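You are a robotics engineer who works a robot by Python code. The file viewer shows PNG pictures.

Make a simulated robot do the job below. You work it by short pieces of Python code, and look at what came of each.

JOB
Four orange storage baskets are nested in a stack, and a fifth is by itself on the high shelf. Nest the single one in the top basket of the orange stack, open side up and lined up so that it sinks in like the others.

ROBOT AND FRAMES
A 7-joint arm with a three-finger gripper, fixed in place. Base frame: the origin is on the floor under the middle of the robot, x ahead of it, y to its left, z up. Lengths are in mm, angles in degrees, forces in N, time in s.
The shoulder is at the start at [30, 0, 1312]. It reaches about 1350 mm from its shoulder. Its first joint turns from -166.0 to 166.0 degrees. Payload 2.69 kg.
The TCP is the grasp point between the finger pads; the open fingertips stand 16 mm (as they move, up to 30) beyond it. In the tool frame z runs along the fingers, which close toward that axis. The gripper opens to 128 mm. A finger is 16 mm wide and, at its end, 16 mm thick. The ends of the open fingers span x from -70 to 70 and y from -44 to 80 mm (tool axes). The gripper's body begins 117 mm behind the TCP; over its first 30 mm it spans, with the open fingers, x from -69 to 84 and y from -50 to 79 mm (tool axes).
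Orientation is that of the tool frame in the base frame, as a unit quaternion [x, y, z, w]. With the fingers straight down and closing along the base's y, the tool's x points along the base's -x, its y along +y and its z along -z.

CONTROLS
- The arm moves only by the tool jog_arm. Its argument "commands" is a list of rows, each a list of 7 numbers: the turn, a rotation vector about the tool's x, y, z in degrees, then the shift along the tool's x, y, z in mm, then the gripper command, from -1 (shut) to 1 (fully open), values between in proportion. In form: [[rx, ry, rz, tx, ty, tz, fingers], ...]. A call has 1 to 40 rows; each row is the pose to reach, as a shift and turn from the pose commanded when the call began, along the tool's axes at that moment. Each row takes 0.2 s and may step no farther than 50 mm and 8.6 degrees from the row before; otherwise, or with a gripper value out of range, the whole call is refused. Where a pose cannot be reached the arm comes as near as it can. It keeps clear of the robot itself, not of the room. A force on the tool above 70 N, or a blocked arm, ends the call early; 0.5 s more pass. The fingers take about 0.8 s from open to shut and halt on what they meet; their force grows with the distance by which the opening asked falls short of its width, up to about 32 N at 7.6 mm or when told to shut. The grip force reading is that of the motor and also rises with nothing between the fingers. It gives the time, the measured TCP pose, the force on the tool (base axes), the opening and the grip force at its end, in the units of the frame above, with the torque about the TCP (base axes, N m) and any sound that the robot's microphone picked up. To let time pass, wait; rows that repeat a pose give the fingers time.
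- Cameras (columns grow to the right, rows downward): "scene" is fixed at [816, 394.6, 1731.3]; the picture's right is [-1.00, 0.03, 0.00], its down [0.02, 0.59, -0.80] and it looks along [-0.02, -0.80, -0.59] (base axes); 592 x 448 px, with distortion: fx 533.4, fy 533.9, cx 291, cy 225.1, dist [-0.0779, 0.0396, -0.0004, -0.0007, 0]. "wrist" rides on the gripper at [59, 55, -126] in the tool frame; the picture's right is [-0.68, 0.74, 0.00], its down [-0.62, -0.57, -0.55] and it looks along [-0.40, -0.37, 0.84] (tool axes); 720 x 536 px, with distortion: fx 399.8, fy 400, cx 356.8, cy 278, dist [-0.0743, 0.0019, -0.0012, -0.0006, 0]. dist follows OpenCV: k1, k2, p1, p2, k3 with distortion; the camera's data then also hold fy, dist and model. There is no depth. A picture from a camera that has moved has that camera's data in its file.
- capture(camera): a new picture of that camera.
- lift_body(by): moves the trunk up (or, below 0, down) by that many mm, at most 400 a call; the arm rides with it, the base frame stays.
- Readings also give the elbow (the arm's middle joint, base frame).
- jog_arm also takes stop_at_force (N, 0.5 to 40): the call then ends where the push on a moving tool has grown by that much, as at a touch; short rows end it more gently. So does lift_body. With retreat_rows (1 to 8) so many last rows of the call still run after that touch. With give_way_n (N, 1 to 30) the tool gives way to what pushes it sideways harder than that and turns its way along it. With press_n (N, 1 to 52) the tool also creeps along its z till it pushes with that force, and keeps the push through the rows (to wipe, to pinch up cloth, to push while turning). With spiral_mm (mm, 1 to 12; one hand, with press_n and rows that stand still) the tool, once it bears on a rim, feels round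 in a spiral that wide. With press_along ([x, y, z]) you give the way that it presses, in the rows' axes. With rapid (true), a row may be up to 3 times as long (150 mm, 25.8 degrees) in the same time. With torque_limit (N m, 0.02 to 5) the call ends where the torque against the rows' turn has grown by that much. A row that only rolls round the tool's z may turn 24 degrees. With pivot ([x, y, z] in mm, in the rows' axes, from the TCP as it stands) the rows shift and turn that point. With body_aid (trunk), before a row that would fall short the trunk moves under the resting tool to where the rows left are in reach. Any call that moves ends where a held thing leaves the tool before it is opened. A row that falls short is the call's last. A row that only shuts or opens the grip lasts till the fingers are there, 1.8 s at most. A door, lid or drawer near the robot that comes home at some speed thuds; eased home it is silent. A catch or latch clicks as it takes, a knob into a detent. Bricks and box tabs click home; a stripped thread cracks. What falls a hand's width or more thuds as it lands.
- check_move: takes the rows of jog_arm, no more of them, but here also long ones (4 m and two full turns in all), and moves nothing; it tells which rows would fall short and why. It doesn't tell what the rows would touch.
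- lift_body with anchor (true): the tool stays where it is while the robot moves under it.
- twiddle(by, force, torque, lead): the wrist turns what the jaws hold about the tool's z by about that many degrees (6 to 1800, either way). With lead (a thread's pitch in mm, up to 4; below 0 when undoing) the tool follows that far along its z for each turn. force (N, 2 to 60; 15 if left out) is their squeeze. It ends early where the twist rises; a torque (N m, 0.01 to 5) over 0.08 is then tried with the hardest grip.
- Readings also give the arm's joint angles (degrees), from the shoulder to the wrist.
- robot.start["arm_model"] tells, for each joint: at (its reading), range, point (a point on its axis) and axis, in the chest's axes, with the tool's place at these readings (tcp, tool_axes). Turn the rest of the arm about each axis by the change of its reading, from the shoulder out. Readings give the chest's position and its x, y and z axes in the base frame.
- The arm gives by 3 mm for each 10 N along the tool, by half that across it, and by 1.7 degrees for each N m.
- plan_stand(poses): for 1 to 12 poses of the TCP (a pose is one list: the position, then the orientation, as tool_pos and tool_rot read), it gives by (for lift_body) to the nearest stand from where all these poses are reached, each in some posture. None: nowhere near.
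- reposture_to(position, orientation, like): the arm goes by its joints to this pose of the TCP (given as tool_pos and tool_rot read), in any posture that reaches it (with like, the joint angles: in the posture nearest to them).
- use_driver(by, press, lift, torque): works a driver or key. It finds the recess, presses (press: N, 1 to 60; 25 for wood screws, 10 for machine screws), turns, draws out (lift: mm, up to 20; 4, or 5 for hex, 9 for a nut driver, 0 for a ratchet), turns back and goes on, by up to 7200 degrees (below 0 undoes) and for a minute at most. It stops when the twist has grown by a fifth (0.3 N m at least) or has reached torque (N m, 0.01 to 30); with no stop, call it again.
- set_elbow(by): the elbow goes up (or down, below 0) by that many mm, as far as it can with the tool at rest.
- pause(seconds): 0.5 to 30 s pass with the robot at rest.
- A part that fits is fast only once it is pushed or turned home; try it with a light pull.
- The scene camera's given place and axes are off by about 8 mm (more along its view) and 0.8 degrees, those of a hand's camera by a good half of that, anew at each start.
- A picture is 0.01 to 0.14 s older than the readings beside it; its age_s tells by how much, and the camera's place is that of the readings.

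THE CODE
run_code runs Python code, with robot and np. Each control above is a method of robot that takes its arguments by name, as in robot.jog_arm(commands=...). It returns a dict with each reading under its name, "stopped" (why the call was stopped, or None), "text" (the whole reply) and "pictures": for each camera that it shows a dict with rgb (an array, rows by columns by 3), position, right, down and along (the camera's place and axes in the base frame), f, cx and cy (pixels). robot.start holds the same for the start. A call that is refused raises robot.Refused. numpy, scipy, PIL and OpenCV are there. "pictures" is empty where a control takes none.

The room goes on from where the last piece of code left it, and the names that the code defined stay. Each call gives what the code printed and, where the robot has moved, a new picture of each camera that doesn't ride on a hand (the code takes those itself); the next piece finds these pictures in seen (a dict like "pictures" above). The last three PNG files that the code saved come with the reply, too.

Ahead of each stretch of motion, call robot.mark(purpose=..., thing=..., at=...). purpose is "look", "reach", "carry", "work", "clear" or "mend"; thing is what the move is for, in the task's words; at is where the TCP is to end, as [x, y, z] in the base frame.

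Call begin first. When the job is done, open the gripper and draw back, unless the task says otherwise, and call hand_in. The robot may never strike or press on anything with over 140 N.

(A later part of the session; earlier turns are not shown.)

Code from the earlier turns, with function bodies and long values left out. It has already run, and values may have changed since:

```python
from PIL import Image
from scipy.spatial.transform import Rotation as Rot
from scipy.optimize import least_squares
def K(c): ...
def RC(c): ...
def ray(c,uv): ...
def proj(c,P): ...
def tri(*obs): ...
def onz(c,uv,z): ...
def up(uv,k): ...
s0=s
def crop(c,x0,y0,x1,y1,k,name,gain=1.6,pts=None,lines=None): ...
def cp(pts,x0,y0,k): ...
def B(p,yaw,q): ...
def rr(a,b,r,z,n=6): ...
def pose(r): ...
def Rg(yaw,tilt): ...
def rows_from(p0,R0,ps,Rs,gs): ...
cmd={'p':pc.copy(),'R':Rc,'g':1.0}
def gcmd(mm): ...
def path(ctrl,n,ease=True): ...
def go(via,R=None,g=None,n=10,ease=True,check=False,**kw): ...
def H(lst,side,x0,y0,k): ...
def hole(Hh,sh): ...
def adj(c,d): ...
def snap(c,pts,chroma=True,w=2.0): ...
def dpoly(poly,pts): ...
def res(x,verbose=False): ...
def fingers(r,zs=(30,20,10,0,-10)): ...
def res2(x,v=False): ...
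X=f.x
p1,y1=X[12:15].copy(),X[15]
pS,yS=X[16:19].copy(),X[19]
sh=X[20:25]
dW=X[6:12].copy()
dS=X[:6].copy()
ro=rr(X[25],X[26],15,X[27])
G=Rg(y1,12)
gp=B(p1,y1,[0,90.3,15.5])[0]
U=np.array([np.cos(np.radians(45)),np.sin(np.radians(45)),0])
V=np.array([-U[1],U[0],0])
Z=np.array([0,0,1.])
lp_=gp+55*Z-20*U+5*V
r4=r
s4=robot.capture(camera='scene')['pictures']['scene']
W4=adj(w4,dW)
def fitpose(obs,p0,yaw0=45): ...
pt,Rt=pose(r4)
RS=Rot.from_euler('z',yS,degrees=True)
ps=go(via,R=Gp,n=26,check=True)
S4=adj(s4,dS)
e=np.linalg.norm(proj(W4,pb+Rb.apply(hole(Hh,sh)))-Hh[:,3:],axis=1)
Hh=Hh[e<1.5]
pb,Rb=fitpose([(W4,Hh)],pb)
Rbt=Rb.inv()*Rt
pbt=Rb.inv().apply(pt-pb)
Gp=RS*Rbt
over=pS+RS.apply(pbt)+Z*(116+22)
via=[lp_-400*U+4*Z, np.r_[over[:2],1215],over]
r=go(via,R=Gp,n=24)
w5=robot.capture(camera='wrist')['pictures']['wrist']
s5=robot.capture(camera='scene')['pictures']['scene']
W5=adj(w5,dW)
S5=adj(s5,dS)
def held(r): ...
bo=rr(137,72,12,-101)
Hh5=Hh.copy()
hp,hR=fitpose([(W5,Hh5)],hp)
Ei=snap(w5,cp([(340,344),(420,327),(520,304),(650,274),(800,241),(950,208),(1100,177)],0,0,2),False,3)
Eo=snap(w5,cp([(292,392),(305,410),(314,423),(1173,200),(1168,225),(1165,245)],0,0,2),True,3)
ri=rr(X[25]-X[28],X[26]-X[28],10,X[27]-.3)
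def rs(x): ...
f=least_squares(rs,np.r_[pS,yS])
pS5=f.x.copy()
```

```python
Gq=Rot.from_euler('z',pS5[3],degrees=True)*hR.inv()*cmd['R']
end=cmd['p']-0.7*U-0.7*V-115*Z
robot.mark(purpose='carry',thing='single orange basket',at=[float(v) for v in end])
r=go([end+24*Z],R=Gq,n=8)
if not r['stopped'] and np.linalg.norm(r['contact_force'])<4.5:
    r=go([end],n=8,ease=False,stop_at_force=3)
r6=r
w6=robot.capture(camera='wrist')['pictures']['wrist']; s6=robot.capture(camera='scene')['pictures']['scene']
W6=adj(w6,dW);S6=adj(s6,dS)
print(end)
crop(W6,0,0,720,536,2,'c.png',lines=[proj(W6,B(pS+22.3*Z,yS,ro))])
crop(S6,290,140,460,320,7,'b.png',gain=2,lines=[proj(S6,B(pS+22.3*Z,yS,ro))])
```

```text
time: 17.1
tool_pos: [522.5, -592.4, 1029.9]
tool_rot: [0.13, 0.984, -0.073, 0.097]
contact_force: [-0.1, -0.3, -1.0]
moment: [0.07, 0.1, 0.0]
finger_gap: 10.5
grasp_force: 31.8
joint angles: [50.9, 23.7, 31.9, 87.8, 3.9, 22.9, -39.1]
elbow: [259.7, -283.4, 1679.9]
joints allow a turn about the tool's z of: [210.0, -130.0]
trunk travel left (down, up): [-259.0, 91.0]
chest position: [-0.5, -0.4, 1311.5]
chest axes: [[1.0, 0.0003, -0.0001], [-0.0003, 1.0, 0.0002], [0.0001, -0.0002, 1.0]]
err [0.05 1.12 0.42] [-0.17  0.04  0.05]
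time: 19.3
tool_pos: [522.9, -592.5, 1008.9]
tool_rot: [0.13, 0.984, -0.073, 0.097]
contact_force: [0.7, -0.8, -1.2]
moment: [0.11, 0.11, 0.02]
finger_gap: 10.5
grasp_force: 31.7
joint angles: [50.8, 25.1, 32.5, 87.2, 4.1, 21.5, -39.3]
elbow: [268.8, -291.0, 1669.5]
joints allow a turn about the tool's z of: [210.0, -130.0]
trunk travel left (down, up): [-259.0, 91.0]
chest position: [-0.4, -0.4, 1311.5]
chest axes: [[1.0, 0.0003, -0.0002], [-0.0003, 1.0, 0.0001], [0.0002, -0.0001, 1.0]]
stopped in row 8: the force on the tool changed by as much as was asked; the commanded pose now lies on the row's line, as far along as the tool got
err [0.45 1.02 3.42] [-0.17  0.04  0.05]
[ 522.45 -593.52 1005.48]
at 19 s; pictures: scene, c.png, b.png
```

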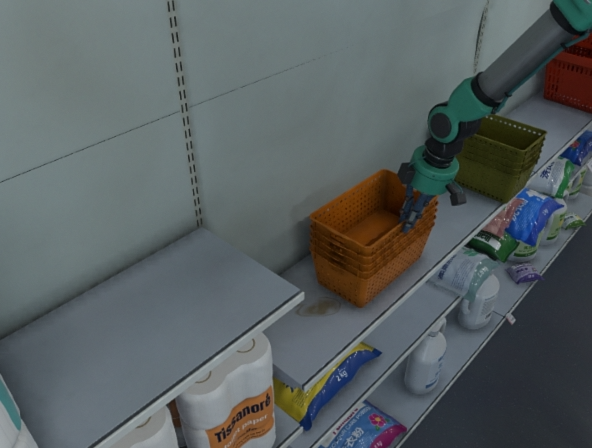

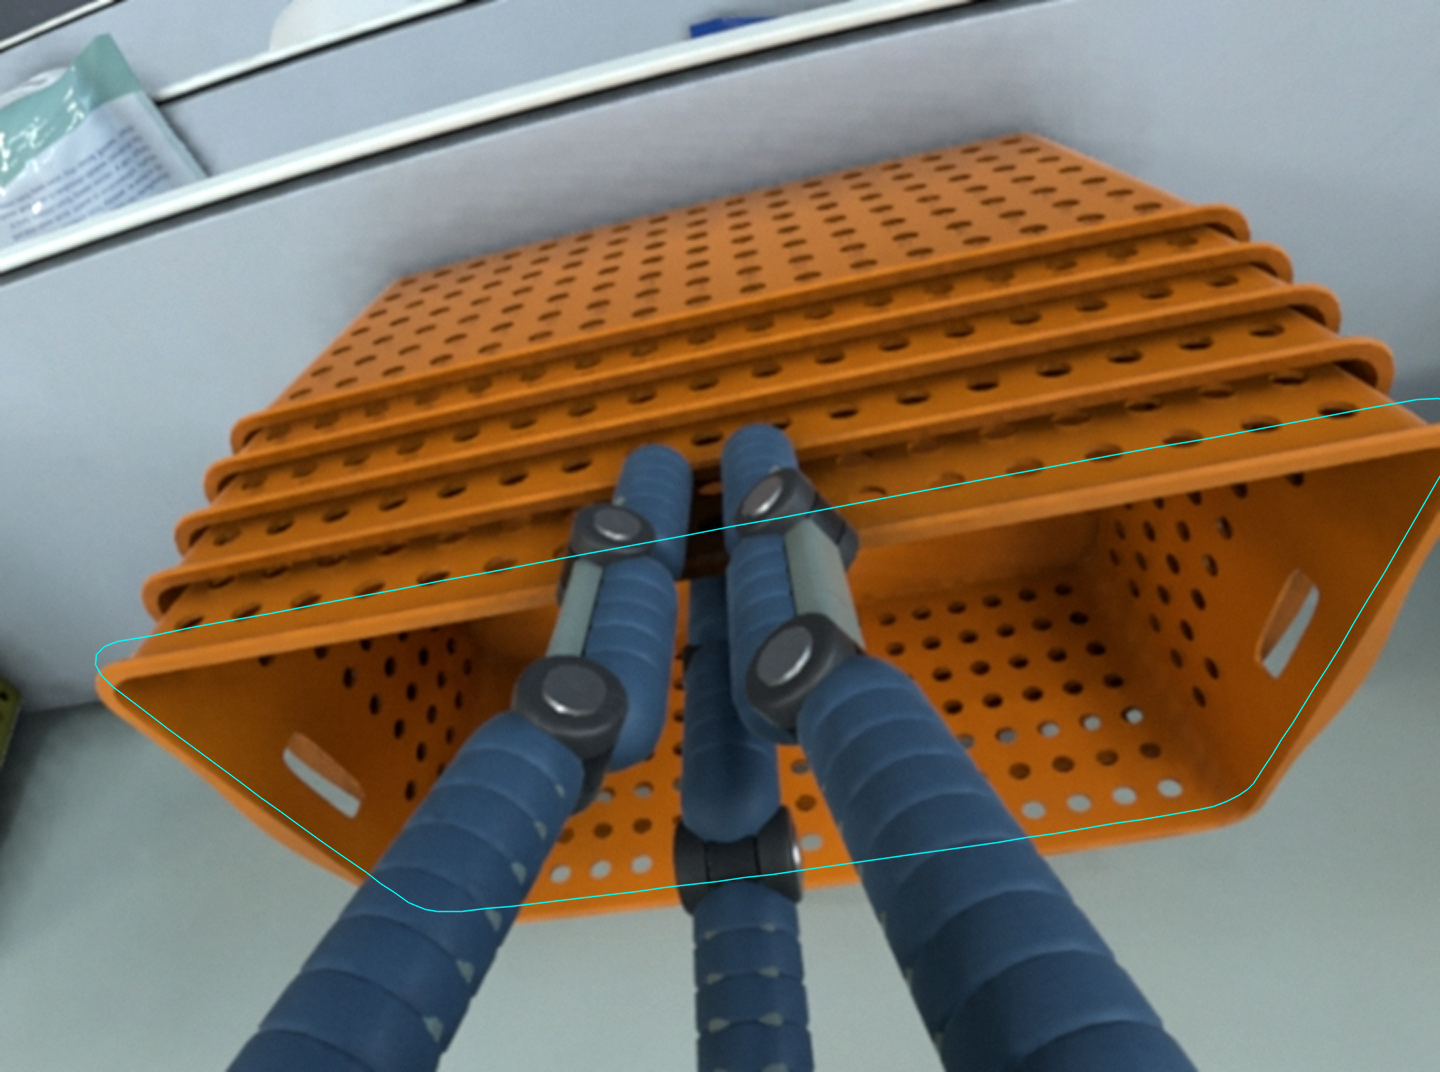

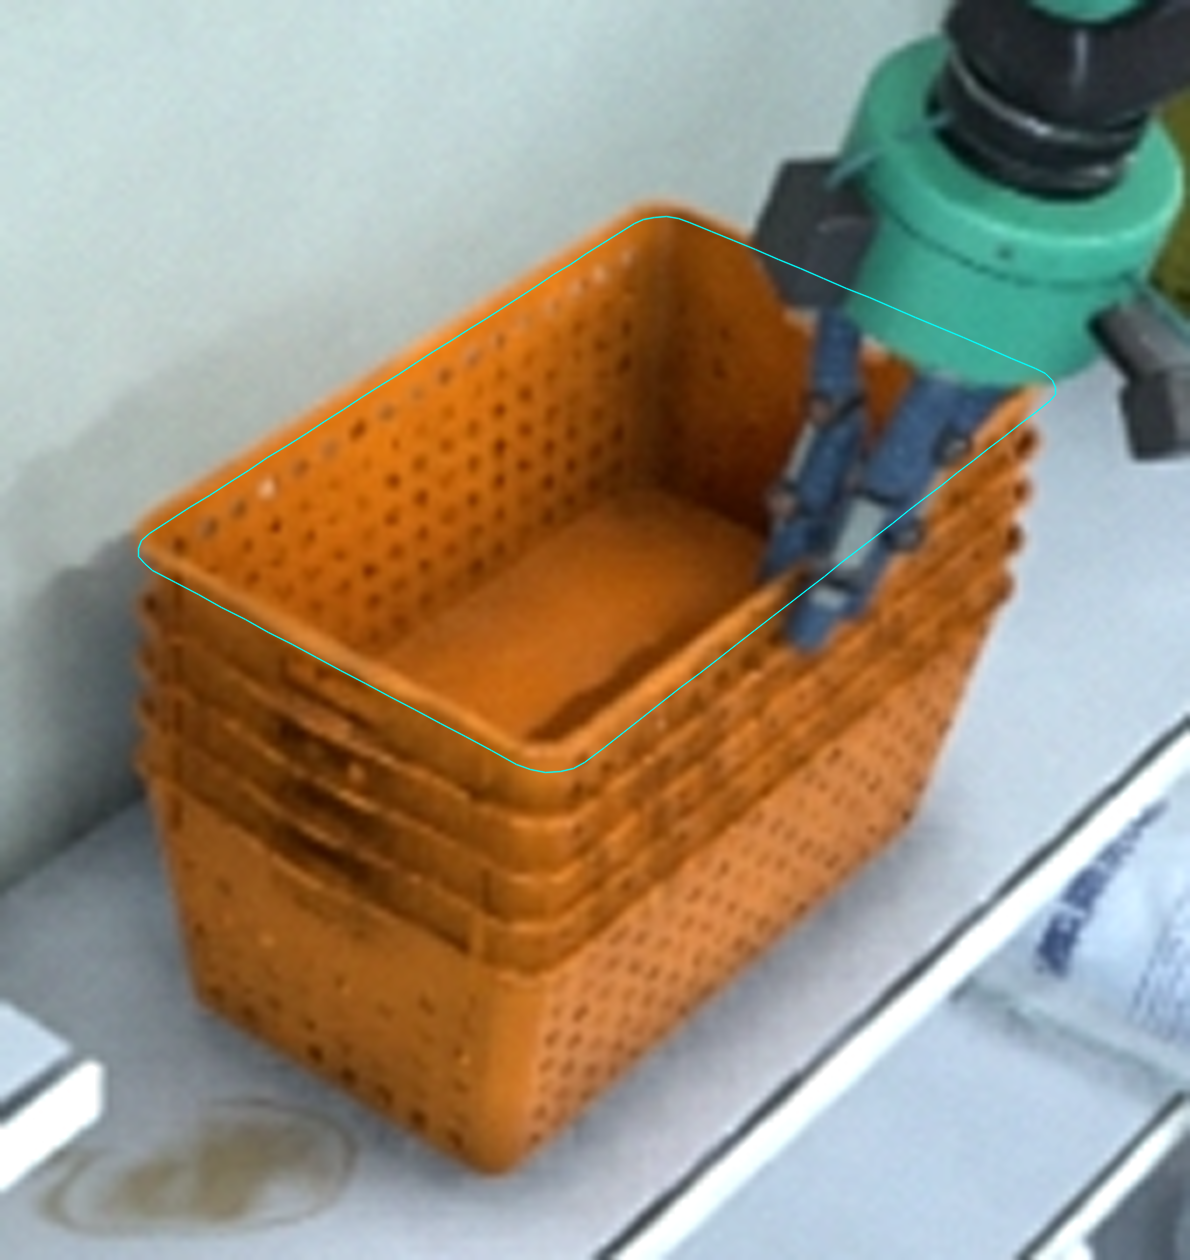

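```python
back=cmd['p']-cmd['R'].apply([0,0,150])
robot.mark(purpose='clear',thing='single orange basket',at=[float(v) for v in back])
t=np.arange(1,9)/8;e=t*t*(3-2*t);g0=gcmd(45)
rows=[[0,0,0,0,0,0,g0]]+[[0,0,0,0,0,float(-150*k),float(g0+(1-g0)*k)] for k in e]
r=robot.jog_arm(commands=rows);print(r['text']);r7=r
w7=robot.capture(camera='wrist')['pictures']['wrist']; s7=robot.capture(camera='scene')['pictures']['scene']
W7=adj(w7,dW);S7=adj(s7,dS)
crop(W7,0,0,720,536,2,'c.png',lines=[proj(W7,B(pS+22.3*Z,yS,ro))])
crop(S7,290,140,460,320,7,'b.png',gain=2,lines=[proj(S7,B(pS+22.3*Z,yS,ro))])
d=np.abs(s7['rgb'].astype(int)-s0['rgb'].astype(int));Image.fromarray(np.clip(d*4,0,255).astype(np.uint8)).resize((1184,896)).save('a.png')
```

```text
time: 21.9
tool_pos: [496.4, -567.2, 1155.5]
tool_rot: [0.13, 0.984, -0.072, 0.095]
contact_force: [0.1, 0.2, -0.4]
moment: [-0.01, 0.02, 0.02]
finger_gap: 128.1
grasp_force: 0.1
joint angles: [51.2, 12.8, 28.9, 93.5, 3.0, 31.1, -38.4]
elbow: [204.4, -215.1, 1757.5]
joints allow a turn about the tool's z of: [210.0, -130.0]
trunk travel left (down, up): [-259.0, 91.0]
chest position: [-0.6, -0.0, 1311.5]
chest axes: [[1.0, 0.0003, 0.0], [-0.0003, 1.0, -0.0002], [0.0, 0.0002, 1.0]]
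at 22 s; pictures: scene, c.png, b.png, a.png
```

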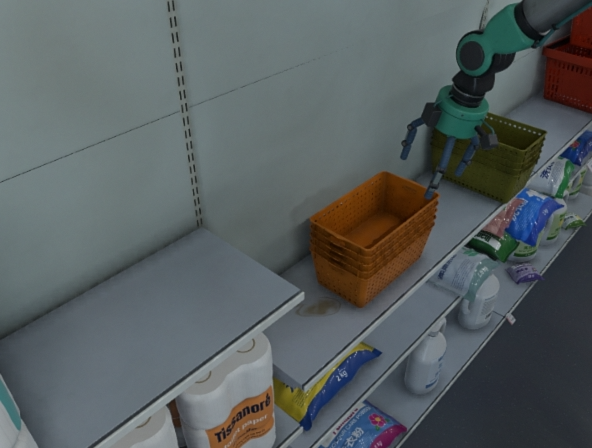

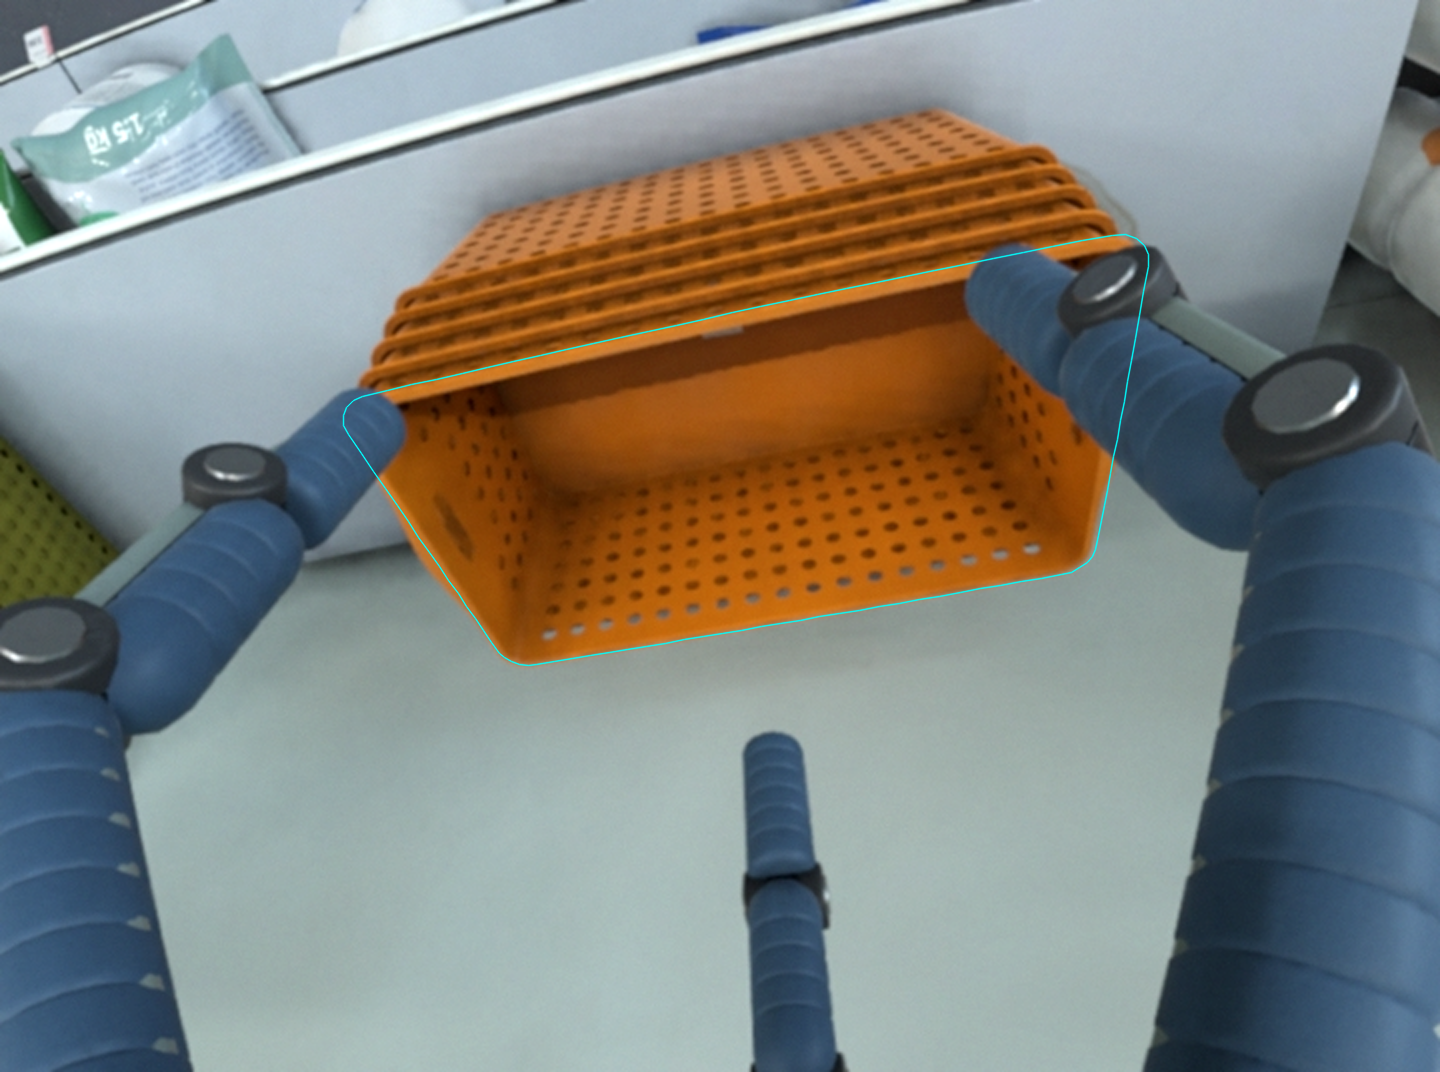

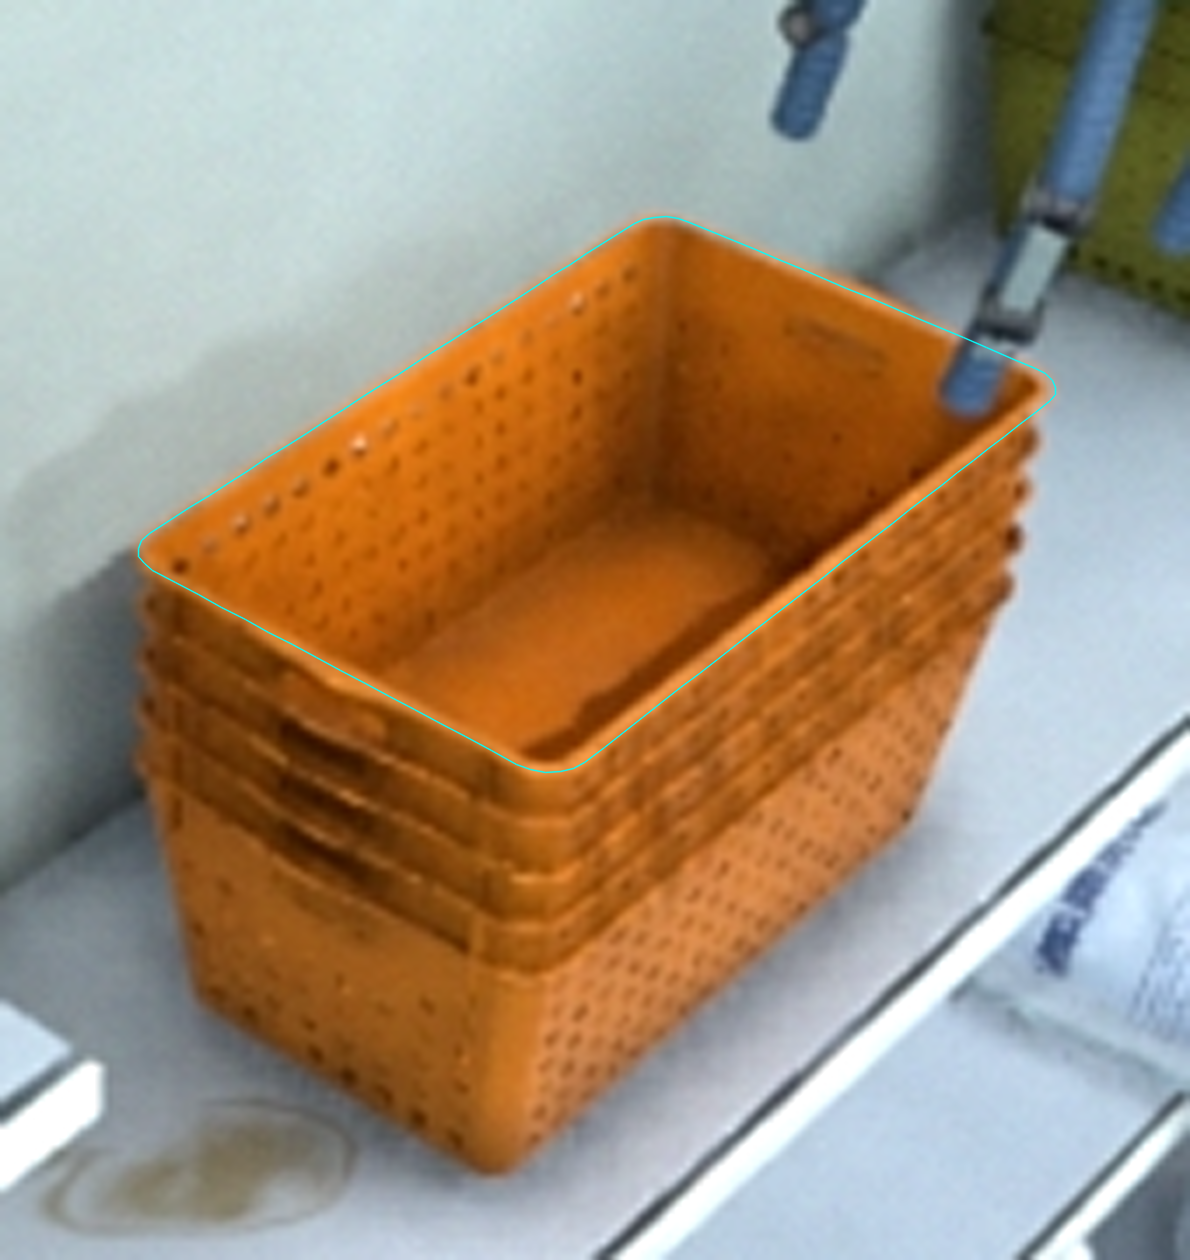

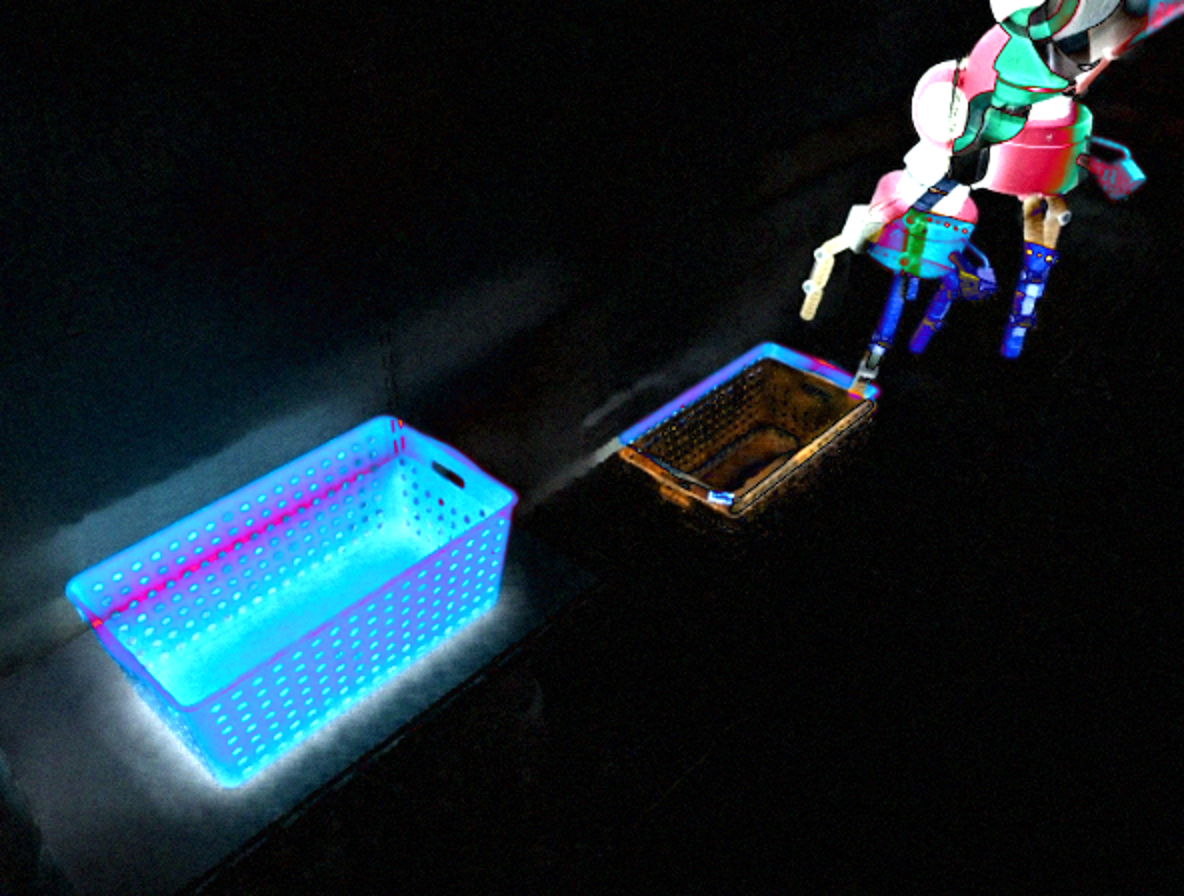

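Request:
hand_in()

```text
Handed in.
```

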